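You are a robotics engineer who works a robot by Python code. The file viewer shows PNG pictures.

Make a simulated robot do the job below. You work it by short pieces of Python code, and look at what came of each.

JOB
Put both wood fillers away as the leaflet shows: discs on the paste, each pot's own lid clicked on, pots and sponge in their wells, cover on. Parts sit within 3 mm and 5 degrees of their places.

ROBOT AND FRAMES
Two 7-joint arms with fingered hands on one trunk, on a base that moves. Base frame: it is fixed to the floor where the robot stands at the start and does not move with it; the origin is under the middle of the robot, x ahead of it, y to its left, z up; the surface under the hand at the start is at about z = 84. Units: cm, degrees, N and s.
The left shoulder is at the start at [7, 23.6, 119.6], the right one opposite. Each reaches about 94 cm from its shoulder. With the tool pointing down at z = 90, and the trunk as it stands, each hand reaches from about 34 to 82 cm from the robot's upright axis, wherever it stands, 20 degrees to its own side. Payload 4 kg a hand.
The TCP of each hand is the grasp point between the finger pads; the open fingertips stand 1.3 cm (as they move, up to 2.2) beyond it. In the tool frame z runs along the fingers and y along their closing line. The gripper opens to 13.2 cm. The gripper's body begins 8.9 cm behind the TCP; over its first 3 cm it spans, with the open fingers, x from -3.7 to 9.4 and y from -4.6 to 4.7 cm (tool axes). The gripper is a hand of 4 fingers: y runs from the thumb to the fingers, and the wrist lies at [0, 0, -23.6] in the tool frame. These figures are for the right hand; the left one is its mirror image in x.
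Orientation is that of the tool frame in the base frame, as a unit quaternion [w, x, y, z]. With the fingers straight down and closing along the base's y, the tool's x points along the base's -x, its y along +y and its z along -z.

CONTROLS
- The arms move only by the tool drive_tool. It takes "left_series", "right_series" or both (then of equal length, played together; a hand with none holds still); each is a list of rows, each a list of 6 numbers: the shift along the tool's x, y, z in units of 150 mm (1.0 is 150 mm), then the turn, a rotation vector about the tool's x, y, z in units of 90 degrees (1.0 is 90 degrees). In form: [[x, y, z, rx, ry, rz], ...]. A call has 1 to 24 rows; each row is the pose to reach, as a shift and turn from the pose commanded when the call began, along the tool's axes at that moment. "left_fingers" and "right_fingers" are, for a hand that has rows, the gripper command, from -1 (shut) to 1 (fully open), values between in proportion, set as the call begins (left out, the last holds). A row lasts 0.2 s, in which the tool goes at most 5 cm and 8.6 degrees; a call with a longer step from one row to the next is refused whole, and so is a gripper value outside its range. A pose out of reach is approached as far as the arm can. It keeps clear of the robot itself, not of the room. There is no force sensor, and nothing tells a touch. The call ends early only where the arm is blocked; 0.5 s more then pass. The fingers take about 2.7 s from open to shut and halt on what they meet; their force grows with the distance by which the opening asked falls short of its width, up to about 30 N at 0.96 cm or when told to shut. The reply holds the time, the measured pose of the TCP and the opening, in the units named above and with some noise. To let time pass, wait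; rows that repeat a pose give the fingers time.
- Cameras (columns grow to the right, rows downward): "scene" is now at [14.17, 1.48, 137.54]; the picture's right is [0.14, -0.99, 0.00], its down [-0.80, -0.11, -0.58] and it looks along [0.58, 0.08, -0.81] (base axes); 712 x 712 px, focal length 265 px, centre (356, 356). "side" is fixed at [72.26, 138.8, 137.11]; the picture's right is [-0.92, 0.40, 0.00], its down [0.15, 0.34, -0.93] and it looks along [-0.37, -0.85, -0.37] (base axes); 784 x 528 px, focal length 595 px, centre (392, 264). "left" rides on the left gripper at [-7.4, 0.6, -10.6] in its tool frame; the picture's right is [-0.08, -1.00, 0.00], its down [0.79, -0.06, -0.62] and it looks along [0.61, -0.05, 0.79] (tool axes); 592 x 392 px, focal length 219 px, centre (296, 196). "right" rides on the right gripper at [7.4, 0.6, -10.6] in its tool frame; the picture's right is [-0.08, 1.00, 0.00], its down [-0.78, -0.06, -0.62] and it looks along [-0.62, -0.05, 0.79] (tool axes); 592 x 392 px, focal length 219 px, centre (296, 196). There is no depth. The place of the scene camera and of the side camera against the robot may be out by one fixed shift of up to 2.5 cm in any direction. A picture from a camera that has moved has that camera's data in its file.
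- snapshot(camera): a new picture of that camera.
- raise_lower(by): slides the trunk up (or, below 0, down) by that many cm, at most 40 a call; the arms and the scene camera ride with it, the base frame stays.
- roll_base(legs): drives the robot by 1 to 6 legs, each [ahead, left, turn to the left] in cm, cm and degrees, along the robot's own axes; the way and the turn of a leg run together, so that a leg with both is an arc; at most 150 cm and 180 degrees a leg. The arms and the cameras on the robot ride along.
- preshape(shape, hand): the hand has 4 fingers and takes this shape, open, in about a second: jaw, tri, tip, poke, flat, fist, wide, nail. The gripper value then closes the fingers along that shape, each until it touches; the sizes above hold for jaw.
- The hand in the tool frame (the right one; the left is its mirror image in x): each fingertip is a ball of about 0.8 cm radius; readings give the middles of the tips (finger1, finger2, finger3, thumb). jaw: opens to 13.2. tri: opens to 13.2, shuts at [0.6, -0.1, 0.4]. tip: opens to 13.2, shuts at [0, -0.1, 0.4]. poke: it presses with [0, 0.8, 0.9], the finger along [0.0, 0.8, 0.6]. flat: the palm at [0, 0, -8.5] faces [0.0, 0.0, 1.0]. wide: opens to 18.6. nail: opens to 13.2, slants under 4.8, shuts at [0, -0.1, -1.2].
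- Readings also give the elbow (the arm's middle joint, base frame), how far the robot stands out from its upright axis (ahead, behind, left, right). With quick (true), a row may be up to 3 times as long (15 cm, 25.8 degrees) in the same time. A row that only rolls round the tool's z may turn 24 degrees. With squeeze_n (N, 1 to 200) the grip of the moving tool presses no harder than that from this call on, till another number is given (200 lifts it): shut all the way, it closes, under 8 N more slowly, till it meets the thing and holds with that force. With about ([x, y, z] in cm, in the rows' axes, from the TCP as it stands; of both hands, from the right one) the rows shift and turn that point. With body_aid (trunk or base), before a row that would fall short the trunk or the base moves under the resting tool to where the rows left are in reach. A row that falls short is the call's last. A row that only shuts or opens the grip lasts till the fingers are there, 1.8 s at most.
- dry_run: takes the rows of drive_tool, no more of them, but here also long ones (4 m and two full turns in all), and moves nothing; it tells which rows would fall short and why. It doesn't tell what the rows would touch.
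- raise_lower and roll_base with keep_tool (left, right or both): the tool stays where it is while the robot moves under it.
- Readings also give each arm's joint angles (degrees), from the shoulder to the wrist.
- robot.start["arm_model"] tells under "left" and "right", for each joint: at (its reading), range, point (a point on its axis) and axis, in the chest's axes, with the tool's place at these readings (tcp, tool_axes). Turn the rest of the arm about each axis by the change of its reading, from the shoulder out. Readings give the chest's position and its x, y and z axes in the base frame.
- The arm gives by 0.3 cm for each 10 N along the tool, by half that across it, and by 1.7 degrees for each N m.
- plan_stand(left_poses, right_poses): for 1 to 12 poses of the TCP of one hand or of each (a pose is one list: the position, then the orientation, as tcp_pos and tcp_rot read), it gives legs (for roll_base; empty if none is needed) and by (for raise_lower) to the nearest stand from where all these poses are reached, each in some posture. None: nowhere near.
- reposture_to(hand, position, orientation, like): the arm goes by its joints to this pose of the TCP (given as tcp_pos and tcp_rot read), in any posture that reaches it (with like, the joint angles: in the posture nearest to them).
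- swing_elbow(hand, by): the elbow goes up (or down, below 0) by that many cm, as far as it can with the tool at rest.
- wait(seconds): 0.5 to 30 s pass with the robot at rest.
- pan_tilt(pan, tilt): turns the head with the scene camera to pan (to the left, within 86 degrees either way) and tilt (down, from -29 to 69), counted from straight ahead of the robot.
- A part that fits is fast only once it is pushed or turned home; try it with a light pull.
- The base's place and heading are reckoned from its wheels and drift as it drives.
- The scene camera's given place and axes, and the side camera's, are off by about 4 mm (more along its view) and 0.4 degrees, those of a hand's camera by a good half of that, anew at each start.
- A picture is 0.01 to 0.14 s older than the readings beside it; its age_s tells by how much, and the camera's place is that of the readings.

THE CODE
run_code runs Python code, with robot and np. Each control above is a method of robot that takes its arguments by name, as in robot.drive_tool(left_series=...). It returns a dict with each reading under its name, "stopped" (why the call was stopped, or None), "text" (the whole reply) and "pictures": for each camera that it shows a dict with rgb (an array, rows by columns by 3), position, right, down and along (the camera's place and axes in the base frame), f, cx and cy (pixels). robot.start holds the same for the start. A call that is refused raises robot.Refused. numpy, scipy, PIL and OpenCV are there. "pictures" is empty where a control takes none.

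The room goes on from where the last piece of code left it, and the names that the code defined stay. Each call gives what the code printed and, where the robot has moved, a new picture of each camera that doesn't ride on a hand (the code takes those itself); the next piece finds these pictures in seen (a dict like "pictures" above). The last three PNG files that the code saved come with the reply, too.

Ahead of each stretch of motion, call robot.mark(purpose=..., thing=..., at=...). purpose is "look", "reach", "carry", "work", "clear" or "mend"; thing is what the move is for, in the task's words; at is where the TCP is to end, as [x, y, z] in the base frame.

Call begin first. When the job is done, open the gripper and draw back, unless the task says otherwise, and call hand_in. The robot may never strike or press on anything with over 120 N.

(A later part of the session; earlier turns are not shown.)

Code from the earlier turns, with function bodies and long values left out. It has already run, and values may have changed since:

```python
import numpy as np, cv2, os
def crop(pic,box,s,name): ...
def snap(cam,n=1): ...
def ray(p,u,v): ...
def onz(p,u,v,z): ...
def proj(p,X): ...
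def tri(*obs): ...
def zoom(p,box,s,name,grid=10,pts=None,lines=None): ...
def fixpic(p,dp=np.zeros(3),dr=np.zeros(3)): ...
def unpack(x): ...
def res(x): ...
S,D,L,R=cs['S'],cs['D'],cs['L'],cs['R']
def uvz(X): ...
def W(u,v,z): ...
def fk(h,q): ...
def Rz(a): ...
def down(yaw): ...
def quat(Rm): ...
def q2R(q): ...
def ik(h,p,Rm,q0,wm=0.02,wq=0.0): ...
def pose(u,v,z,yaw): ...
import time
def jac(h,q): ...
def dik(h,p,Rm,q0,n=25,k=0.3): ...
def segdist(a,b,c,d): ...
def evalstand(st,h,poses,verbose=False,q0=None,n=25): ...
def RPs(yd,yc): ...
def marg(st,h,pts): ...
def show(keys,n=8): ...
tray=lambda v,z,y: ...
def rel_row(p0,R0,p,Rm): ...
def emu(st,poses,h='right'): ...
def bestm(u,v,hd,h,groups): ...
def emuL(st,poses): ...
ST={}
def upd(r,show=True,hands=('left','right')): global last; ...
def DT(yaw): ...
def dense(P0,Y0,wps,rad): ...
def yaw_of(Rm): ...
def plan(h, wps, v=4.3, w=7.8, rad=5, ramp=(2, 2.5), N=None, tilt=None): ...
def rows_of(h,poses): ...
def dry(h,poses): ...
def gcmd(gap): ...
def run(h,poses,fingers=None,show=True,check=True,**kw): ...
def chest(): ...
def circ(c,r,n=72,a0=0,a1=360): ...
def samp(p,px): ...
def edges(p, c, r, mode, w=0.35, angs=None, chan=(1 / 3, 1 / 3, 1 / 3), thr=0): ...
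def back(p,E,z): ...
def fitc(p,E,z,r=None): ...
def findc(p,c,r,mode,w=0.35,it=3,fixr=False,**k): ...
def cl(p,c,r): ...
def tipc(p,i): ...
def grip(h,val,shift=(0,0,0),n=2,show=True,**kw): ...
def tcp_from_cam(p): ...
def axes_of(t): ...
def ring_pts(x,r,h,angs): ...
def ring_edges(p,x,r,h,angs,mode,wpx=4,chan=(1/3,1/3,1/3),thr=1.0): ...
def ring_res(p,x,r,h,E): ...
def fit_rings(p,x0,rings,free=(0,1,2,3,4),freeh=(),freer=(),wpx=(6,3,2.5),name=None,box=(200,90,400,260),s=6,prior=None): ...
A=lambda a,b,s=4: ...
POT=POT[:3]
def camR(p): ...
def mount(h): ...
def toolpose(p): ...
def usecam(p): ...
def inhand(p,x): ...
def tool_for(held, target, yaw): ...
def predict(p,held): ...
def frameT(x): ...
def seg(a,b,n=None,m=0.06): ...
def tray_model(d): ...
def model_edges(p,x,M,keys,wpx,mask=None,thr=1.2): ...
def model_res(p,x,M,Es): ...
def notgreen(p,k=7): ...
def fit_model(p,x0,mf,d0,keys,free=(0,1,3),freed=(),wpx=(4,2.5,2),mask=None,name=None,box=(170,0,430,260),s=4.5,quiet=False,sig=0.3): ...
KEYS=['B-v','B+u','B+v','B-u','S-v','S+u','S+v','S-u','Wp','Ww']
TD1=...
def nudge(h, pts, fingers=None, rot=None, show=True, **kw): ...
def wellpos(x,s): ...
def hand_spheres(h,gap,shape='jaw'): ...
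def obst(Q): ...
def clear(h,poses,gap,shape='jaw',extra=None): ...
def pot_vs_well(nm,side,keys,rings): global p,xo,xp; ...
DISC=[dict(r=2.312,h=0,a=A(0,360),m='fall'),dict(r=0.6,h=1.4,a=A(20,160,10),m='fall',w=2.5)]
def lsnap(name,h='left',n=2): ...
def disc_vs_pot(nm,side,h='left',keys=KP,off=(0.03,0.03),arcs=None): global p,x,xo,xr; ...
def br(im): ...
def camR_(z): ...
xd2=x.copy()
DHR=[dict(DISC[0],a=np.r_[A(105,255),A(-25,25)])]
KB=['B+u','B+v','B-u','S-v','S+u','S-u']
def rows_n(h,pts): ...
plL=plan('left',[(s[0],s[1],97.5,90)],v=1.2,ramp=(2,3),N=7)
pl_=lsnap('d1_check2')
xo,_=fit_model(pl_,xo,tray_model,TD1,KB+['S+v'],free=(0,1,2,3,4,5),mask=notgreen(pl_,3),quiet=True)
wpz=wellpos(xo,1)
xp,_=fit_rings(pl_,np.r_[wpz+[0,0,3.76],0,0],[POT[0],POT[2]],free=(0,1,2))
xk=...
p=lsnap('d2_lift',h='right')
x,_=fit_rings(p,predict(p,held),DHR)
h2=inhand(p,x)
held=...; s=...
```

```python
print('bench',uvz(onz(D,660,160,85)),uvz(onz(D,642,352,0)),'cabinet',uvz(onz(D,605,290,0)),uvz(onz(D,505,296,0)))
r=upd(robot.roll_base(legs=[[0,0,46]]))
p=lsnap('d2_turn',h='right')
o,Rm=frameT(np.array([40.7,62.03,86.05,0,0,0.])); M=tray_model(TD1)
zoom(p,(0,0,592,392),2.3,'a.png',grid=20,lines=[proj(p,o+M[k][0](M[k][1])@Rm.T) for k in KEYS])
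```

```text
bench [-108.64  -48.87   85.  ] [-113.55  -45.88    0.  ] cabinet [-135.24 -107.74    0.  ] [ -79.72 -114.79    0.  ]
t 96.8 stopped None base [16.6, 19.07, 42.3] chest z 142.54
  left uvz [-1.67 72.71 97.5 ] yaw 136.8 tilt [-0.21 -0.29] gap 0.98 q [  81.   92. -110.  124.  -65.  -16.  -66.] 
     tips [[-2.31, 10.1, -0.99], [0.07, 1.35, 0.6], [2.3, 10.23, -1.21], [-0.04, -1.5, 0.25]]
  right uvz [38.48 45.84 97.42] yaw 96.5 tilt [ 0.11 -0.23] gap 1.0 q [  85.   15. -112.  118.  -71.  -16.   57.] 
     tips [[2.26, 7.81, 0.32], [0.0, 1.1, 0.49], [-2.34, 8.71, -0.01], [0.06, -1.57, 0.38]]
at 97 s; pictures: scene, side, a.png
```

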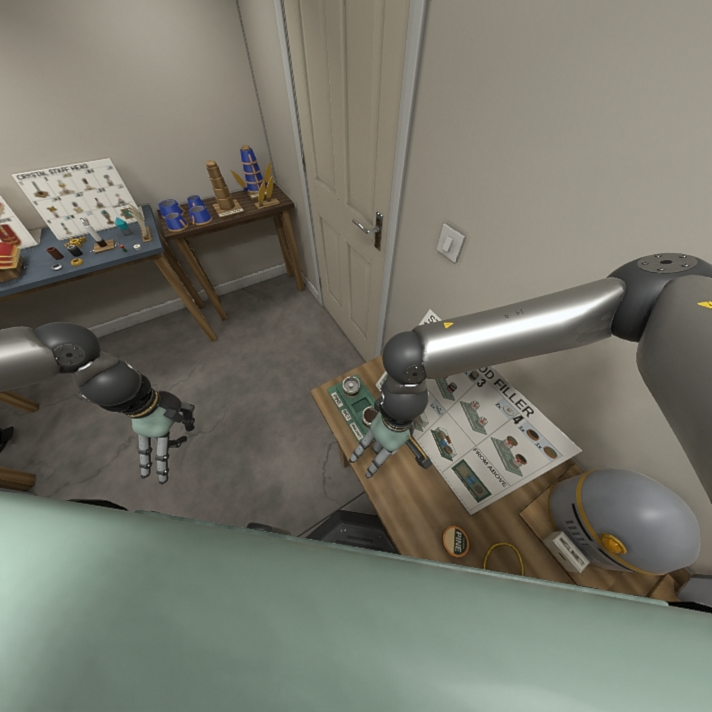

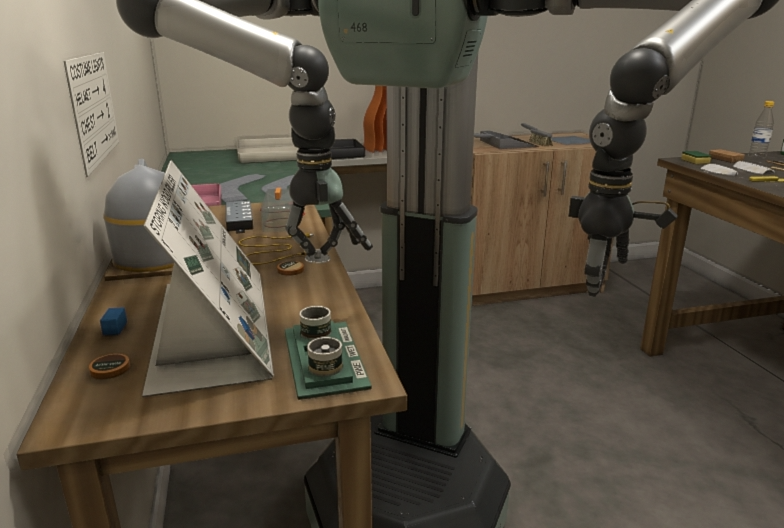

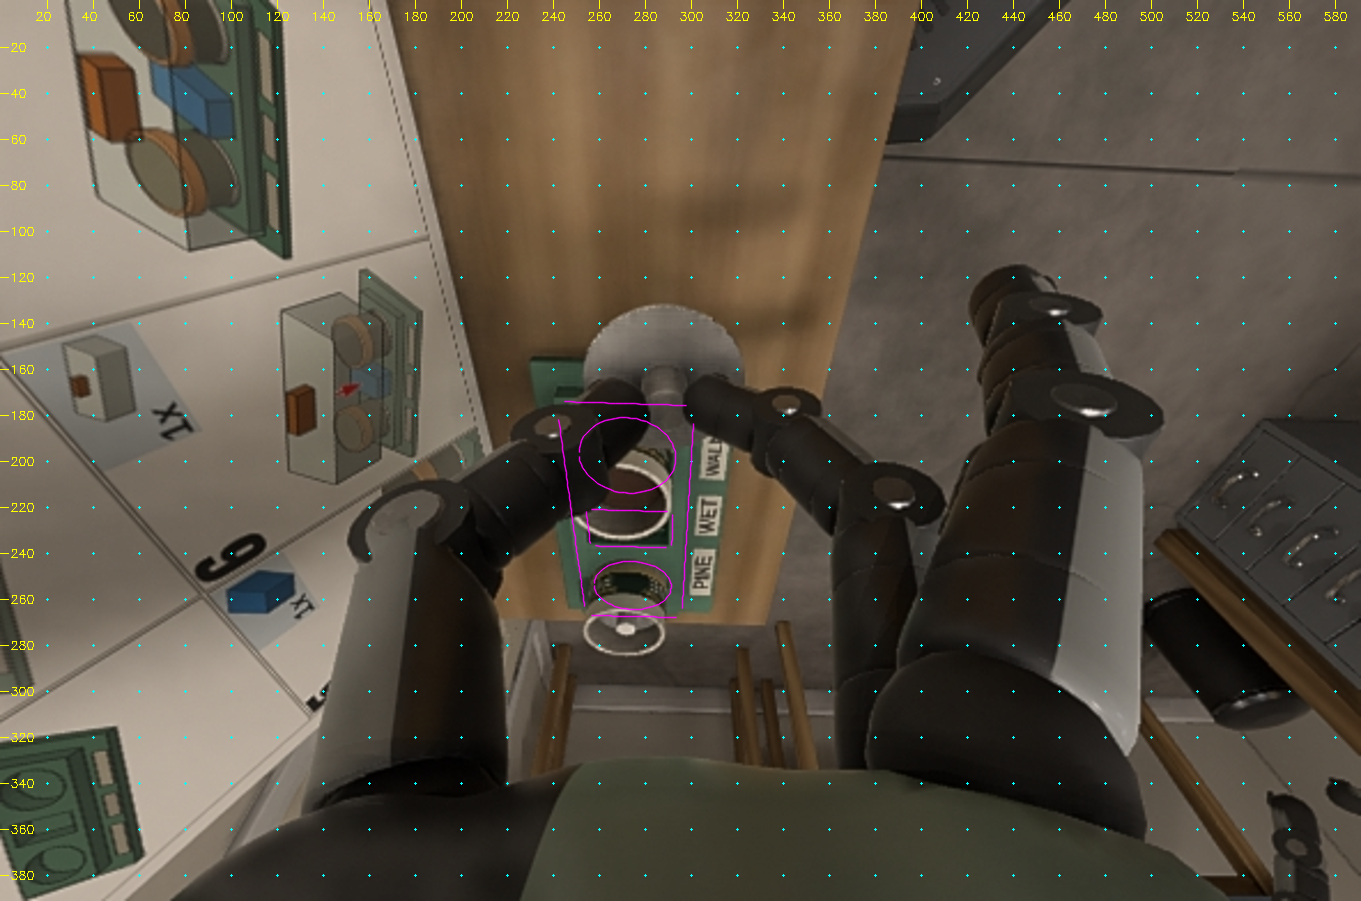

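```python
xo,_=fit_model(p,np.array([40.9,62.03,86.05,0,0,0.]),tray_model,TD1,['B+u','B-u','S+v','S-u','S+u'],free=(0,1,3),mask=notgreen(p,3),wpx=(3,2,2))
cw,rw,e,E=findc(p,[41,56.2,89.8],2.51,'ridge',w=0.6,angs=np.arange(20,250,5)); print(cw,rw,e)
cp,rw,e,E=findc(p,[41,67.9,89.8],2.51,'ridge',w=0.7); print(cp,rw,e)
DHR2=[dict(DISC[0],a=np.r_[A(205,335)]+6)]
x,_=fit_rings(p,predict(p,held),DHR2,free=(0,1),wpx=(2,2)); print(inhand(p,x),held)
usecam(p)
tp,w=tool_for(held,(cw[0],cw[1],91.0),90); print(tp,np.degrees(w))
pl=plan('right',[(tp[0],tp[1],95.5,90),(*tp,90)],rad=3,v=3,ramp=(2,4),tilt=w); print(len(pl))
r=run('right',pl)
p=lsnap('d2_over',h='right')
KR=['B-v','B+u','B-u','S+v','S+u','S-u']
xo,_=fit_model(p,xo,tray_model,TD1,KR,free=(0,1,2,3,4,5),mask=notgreen(p,3),name='a.png',box=(170,40,430,300)); wpz=wellpos(xo,-1); print('well',wpz)
POTR=[dict(POT[0],a=A(215,325)),dict(POT[2],a=A(215,325))]
xr,_=fit_rings(p,np.r_[wpz+[-0.05,0.06,3.75],xo[4:6]],POTR,free=(0,1),wpx=(3,2),name='b.png',box=(230,95,350,215),s=8)
x=predict(p,held); print('pot - disc',xr[:3]-x[:3])
x2,_=fit_rings(p,x,[dict(DISC[0],a=A(220,320),w=2),dict(DISC[0],a=A(68,112),w=2)],free=(0,1),wpx=(2,2)); print(x2[:3]-x[:3])
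```

```text
pose [40.83 61.86 86.05] yaw,tilt [-0.31  0.    0.  ] dims  {'B+u': (25, 0.02, 0.12), 'B-u': (41, 0.02, 0.16), 'S+v': (9, -0.01, 0.08), 'S-u': (4, -0.17, 0.17), 'S+u': (2, -0.21, 0.21)}
[40.75 56.22 89.8 ] 2.5202937543965707 0.009476438505265694
[40.89 67.85 89.8 ] 2.5043414455532025 0.018692644090598787
pos [38.48 45.69 95.73] tilt deg [-2.42 -1.13] med res [(33, 0.16)] [] []
(array([-0.02, -0.26,  1.68]), array([ 0.02,  0.04, -1.  ])) (array([-0.02, -0.23,  1.68]), array([ 0.02,  0.04, -1.  ]))
[40.59 56.24 92.69] [-0.73  2.44  0.  ]
8
t 99.5 stopped None base [16.6, 19.07, 42.3] chest z 142.73
  right uvz [40.74 56.14 92.91] yaw 90.0 tilt [-2.54 -0.84] gap 1.0 q [  80.    8. -112.   90.  -66.   -8.   43.] 
     tips [[2.26, 7.81, 0.32], [0.0, 1.1, 0.49], [-2.34, 8.71, -0.01], [0.06, -1.57, 0.38]]
pose [40.82 61.86 86.06] yaw,tilt [-0.29  0.04 -0.1 ] dims  {'B-v': (20, 0.0, 0.09), 'B+u': (31, 0.0, 0.09), 'B-u': (36, -0.03, 0.19), 'S+v': (14, -0.02, 0.1), 'S+u': (1, -0.18, 0.18), 'S-u': (2, -0.0, 0.03)}
well [40.79 56.02 86.05]
pos [40.74 56.2  89.8 ] tilt deg [ 0.04 -0.1 ] med res [(28, 0.18), (28, 0.27)] [] []
pot - disc [-0.19  0.07 -1.25]
pos [40.94 56.13 91.05] tilt deg [ 0.1  -0.25] med res [(26, 0.18), (12, 0.23)] [] []
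[ 0.01 -0.    0.  ]
at 99 s; pictures: scene, side, a.png, b.png
```

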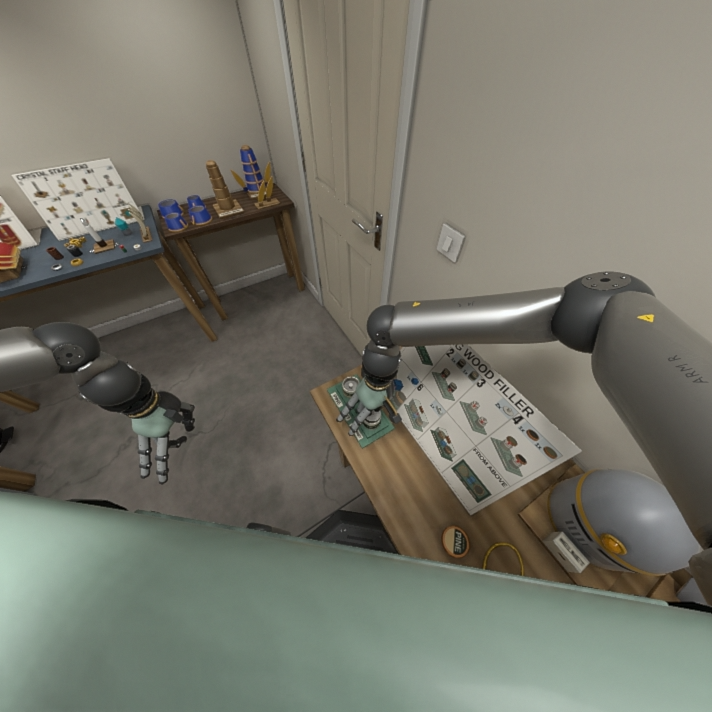

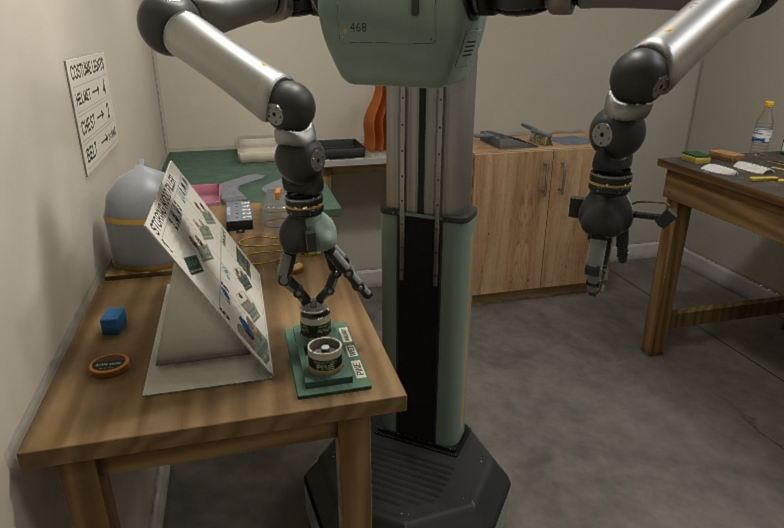

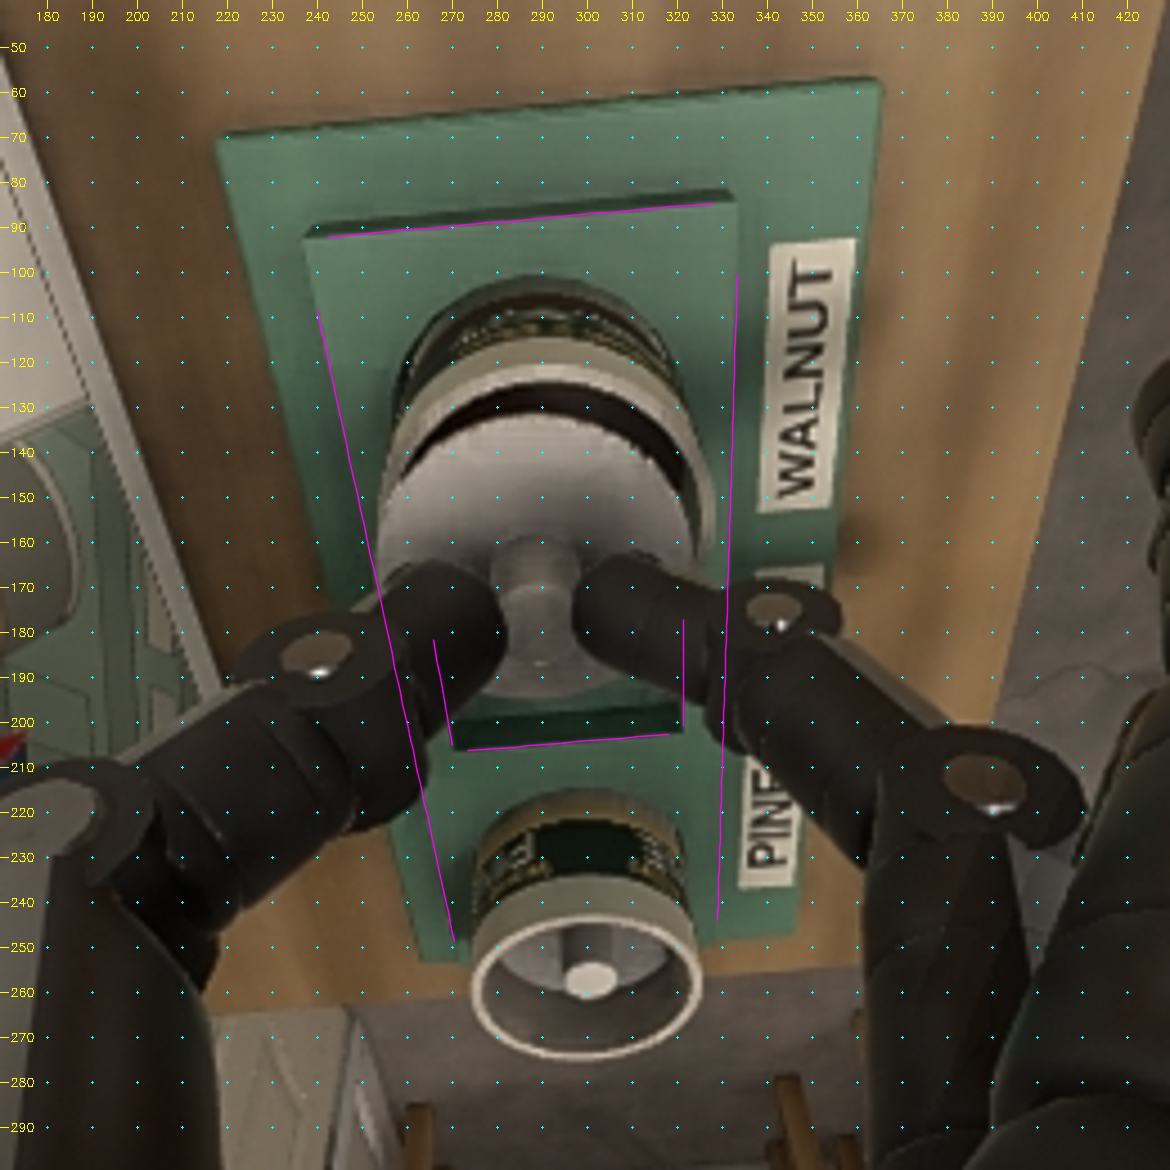

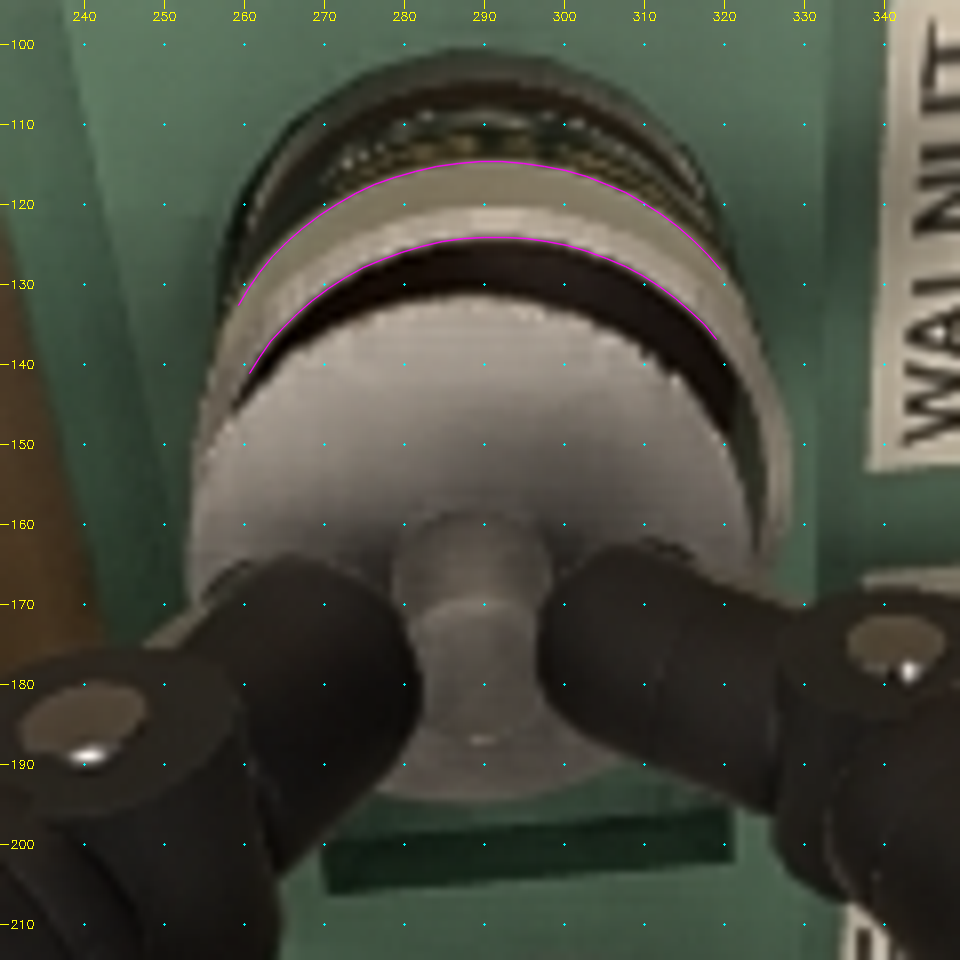

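```python
r=nudge('right',[(-0.12,0.03,-0.3),(-0.17,0.04,-0.6),(-0.17,0.04,-0.82)])
d=disc_vs_pot('d2_in0',-1,'right',KR,(-0.05,0.18),[POTR[1]])
zoom(p,(230,95,350,215),8,'b.png',lines=[proj(p,ring_pts(x,2.312,0,A(0,360))),proj(p,ring_pts(xr,2.4,0,A(0,360)))])
```

```text
t 100.6 stopped None base [16.6, 19.07, 42.3] chest z 142.85
  right uvz [40.68 56.17 92.02] yaw 90.1 tilt [-2.36 -0.99] gap 1.0 q [  80.    7. -113.   89.  -64.   -8.   42.] 
     tips [[2.26, 7.81, 0.32], [0.0, 1.1, 0.49], [-2.34, 8.71, -0.01], [0.06, -1.57, 0.38]]
pos [40.69 56.23 89.76] tilt deg [ 0.08 -0.04] med res [(28, 0.14)] [] []
well [40.73 56.05 86.02] pot-disc [-0.    0.14 -0.41]
at 101 s; pictures: scene, side, b.png
```

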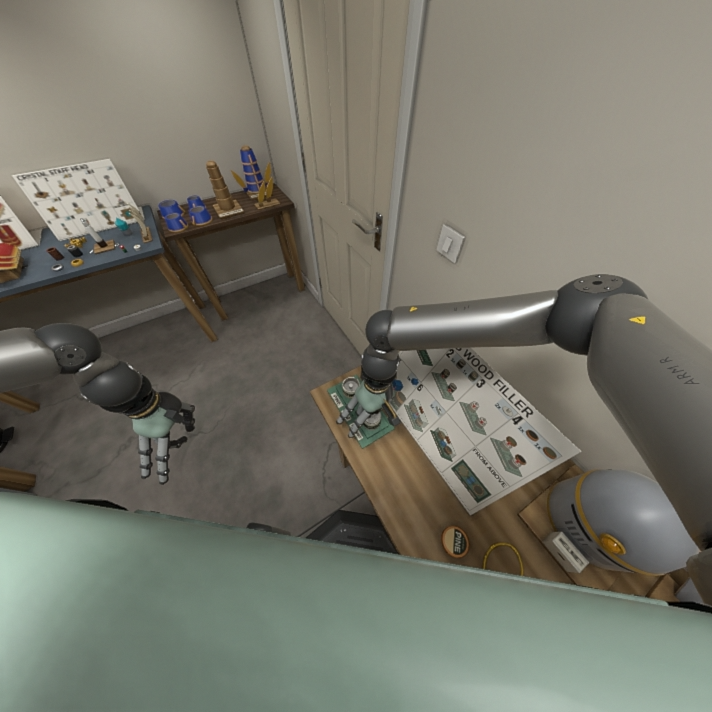

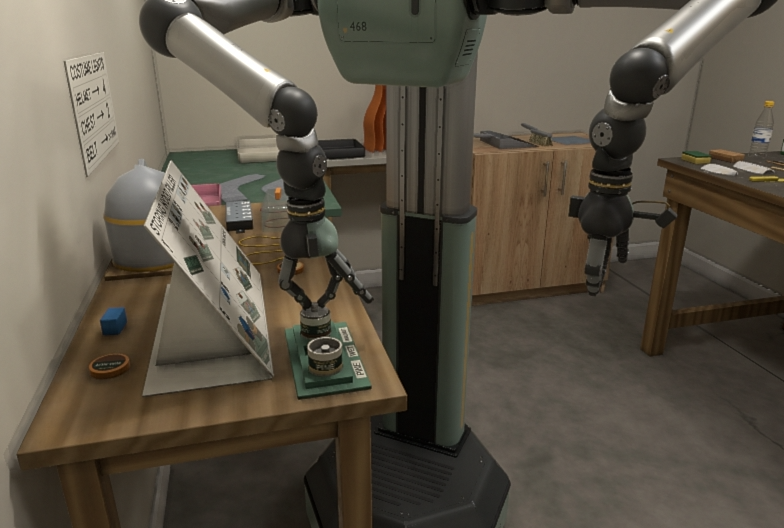

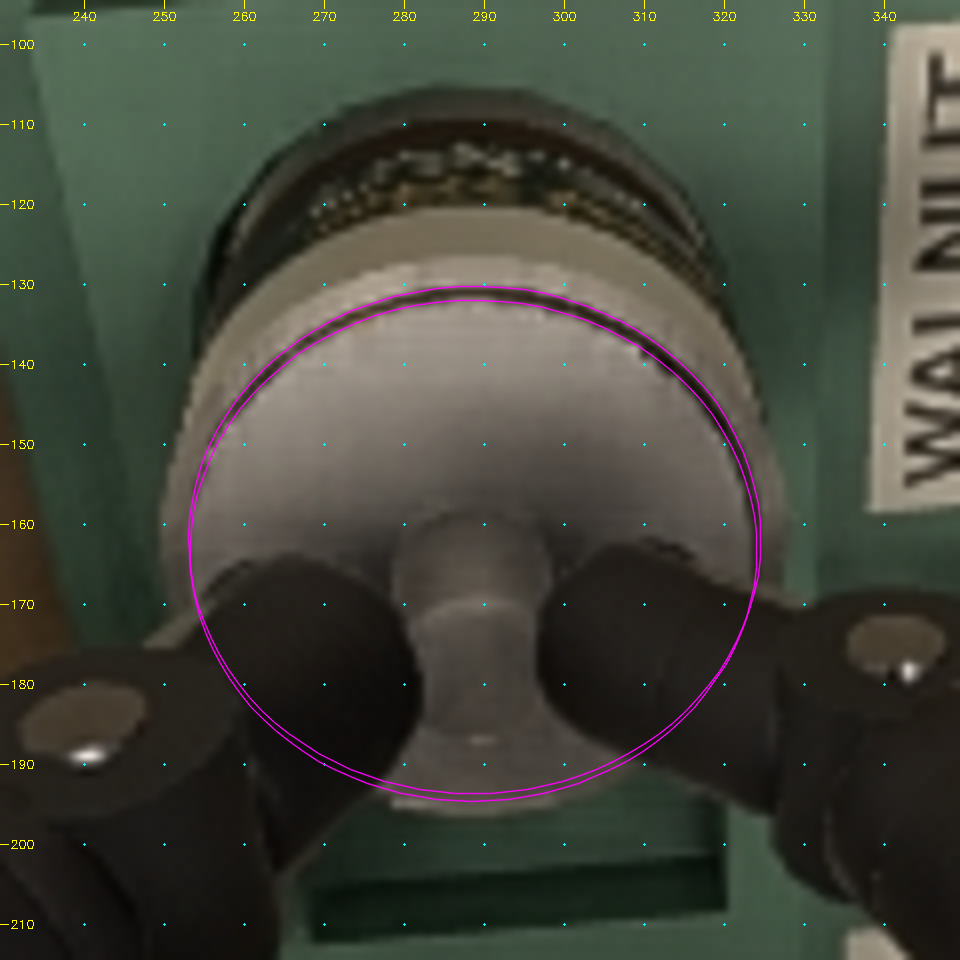

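```python
r=nudge('right',[(0,0.11,-0.12),(0,0.11,-0.38),(0,0.11,-0.68),(0,0.11,-0.95),(0,0.11,-1.15)])
d=disc_vs_pot('d2_in1',-1,'right',KR,(-0.05,0.18),[POTR[1]])
zoom(p,(230,95,350,215),8,'a.png')
zoom(snap('side'),(270,260,390,360),9,'c.png')
```

```text
t 101.9 stopped None base [16.6, 19.07, 42.3] chest z 142.83
  right uvz [40.55 56.34 90.81] yaw 90.1 tilt [-2.35 -1.15] gap 1.0 q [  78.    6. -114.   87.  -64.   -8.   41.] 
     tips [[2.26, 7.81, 0.32], [0.0, 1.1, 0.49], [-2.34, 8.71, -0.01], [0.06, -1.57, 0.38]]
pos [40.65 56.38 89.84] tilt deg [ 0.11 -0.04] med res [(28, 0.19)] [] []
well [40.7  56.16 86.1 ] pot-disc [ 0.12 -0.04  0.78]
at 102 s; pictures: scene, side, a.png, c.png
```

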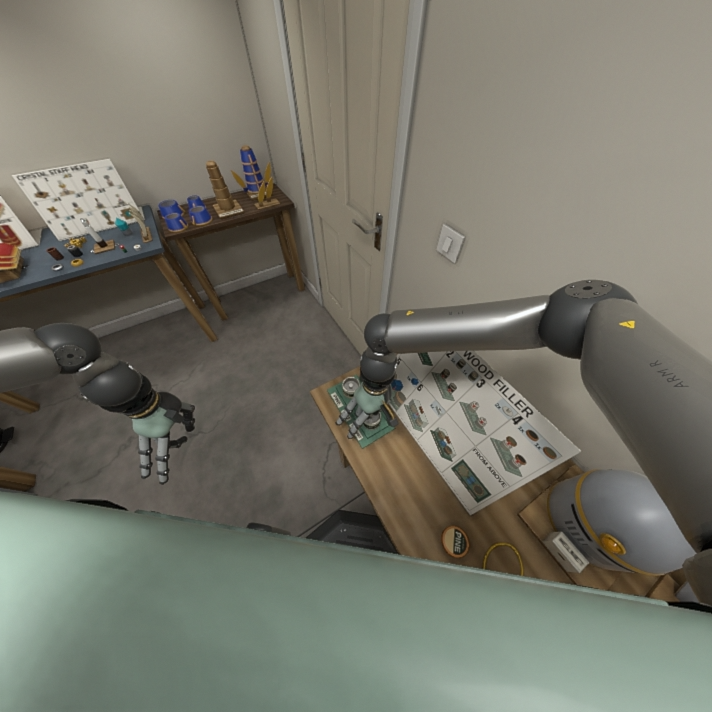

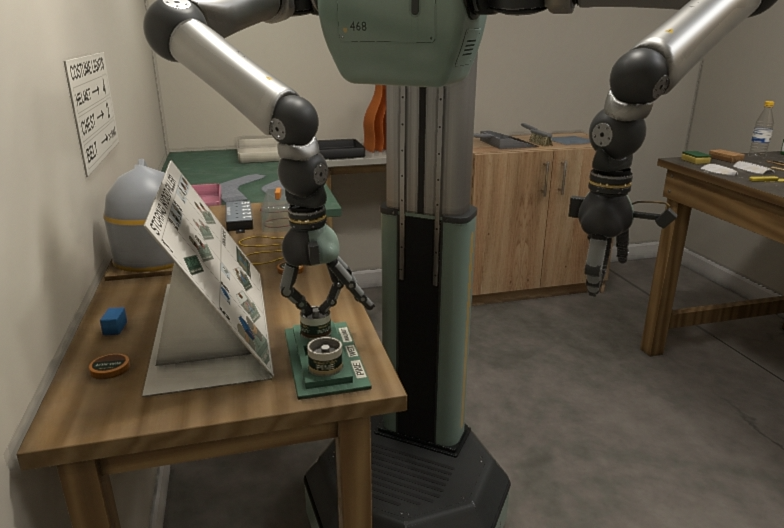

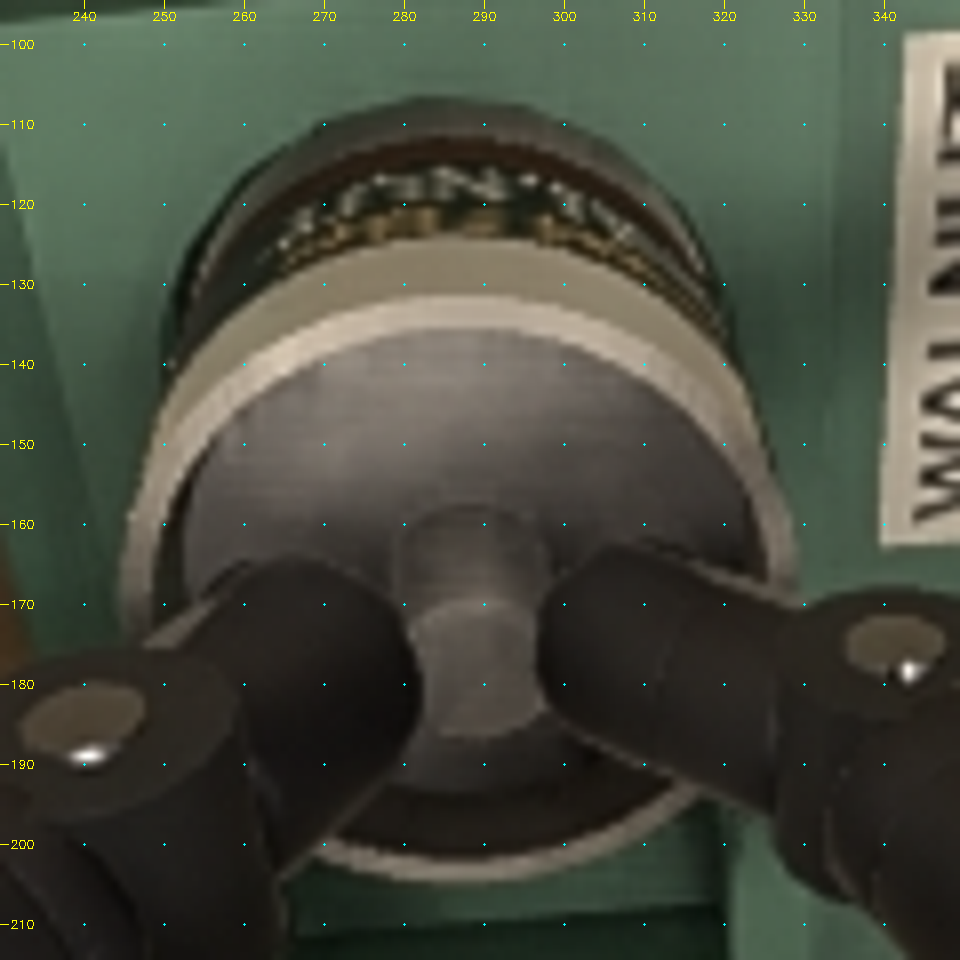

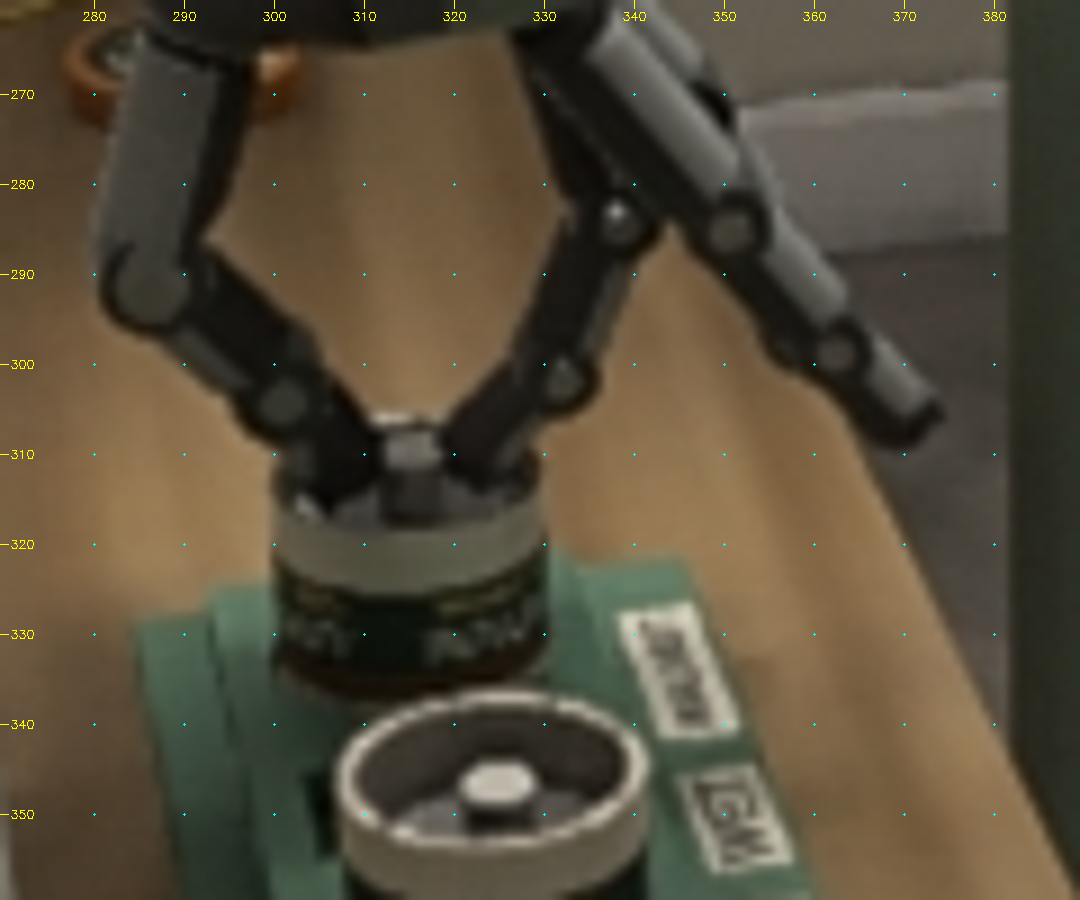

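```python
robot.mark(purpose='clear',thing='far disc',at=list(W(40.6,56.3,95)))
r=grip('right',gcmd(1.5),n=2)
p=lsnap('d2_rel',h='right'); zoom(p,(230,95,350,215),7,'a.png')
xk,_=fit_rings(p,np.r_[xr[:3]+[0,0,-1.85],0,0],[dict(r=0.6,h=1.4,a=A(200,340,10),m='fall',w=3)],free=(2,),wpx=(3,2)); print('disc z - rim',xk[2]-xr[2])
```

```text
t 102.9 stopped None base [16.6, 19.07, 42.3] chest z 142.83
  right uvz [40.53 56.36 90.83] yaw 90.1 tilt [-2.36 -0.99] gap 1.24 q [  78.    6. -114.   87.  -64.   -8.   41.] 
     tips [[2.26, 7.81, 0.32], [0.01, 1.25, 0.62], [-2.34, 8.71, -0.01], [0.0, -1.7, 0.32]]
pos [40.65 56.38 88.25] tilt deg [0. 0.] med res [(15, 0.67)] [] []
disc z - rim -1.5834166591607897
at 103 s; pictures: scene, side, a.png
```

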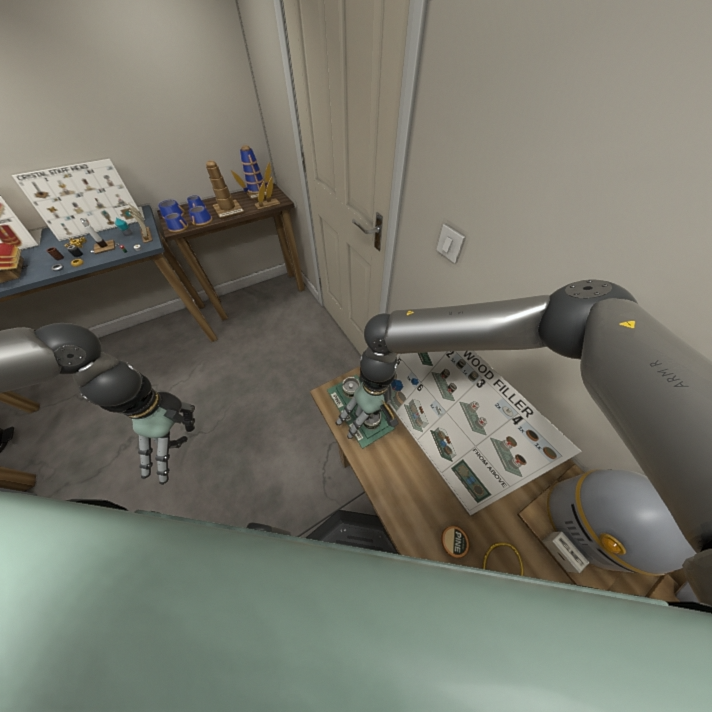

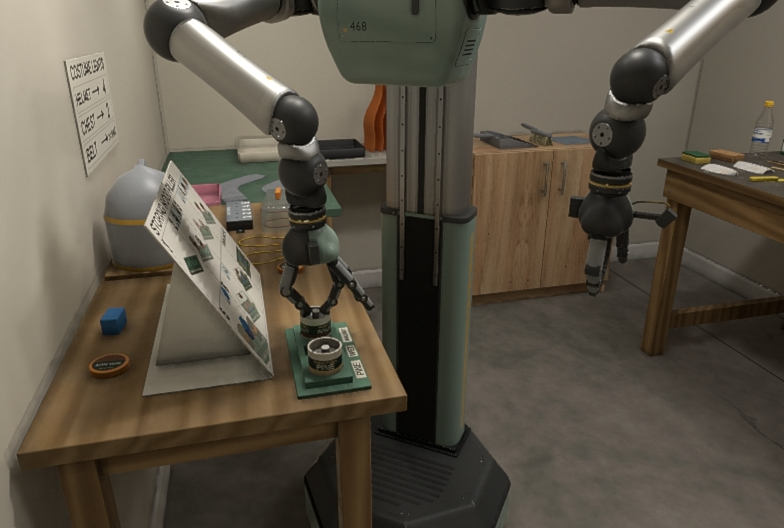

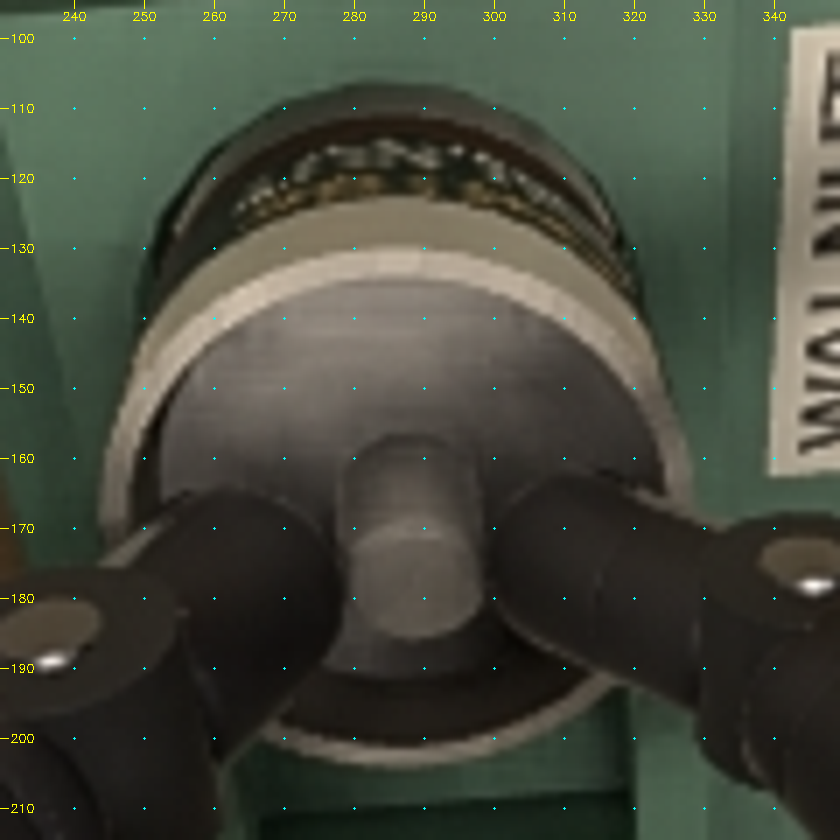

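```python
time.sleep(0.6)
p=lsnap('d2_rel2',h='right',n=1); zoom(p,(230,95,350,215),7,'a.png')
zoom(snap('side'),(270,260,390,360),9,'c.png')
```

```text
at 103 s; pictures: a.png, c.png
```

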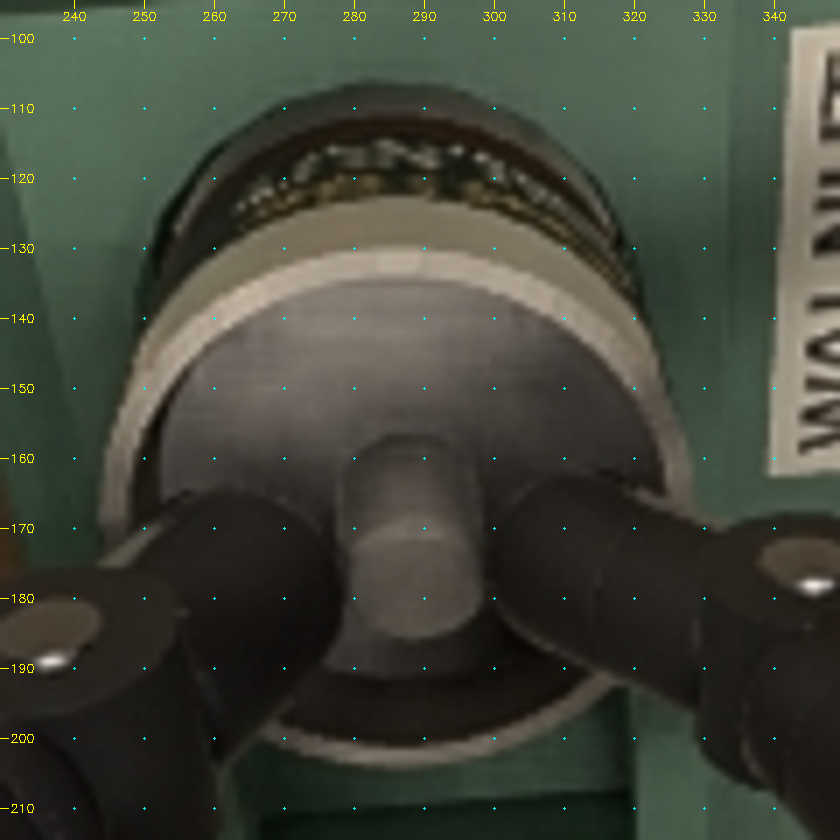

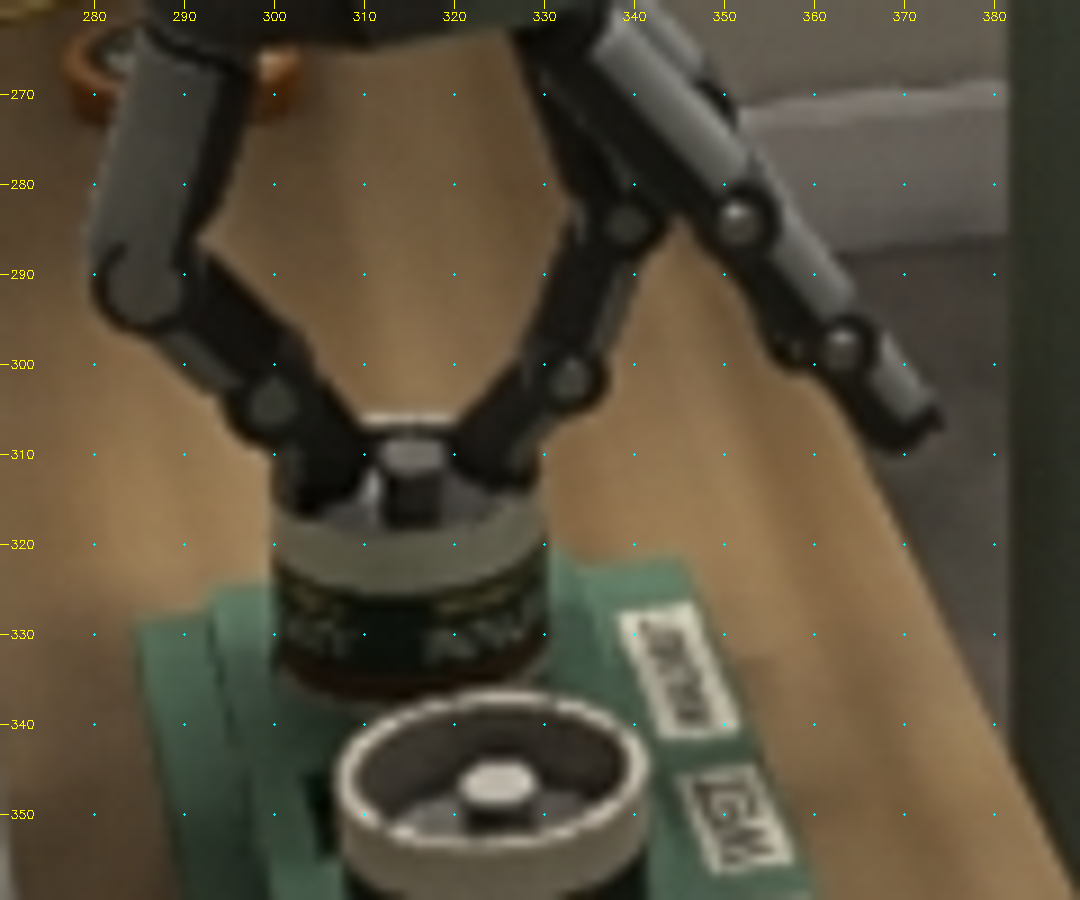

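```python
r=grip('right',gcmd(1.9),(0.06,0,0.2),n=3)
p=lsnap('d2_rel3',h='right',n=1); zoom(p,(230,95,350,215),7,'a.png')
zoom(snap('side'),(270,260,390,360),9,'c.png')
```

```text
t 104.0 stopped None base [16.6, 19.07, 42.3] chest z 142.83
  right uvz [40.56 56.38 90.82] yaw 90.1 tilt [-2.36 -0.99] gap 2.01 q [  79.    7. -113.   87.  -64.   -8.   42.] 
     tips [[2.25, 10.02, -1.04], [0.03, 1.78, 0.43], [-2.28, 9.98, -1.04], [-0.02, -1.92, 0.17]]
at 104 s; pictures: scene, side, a.png, c.png
```

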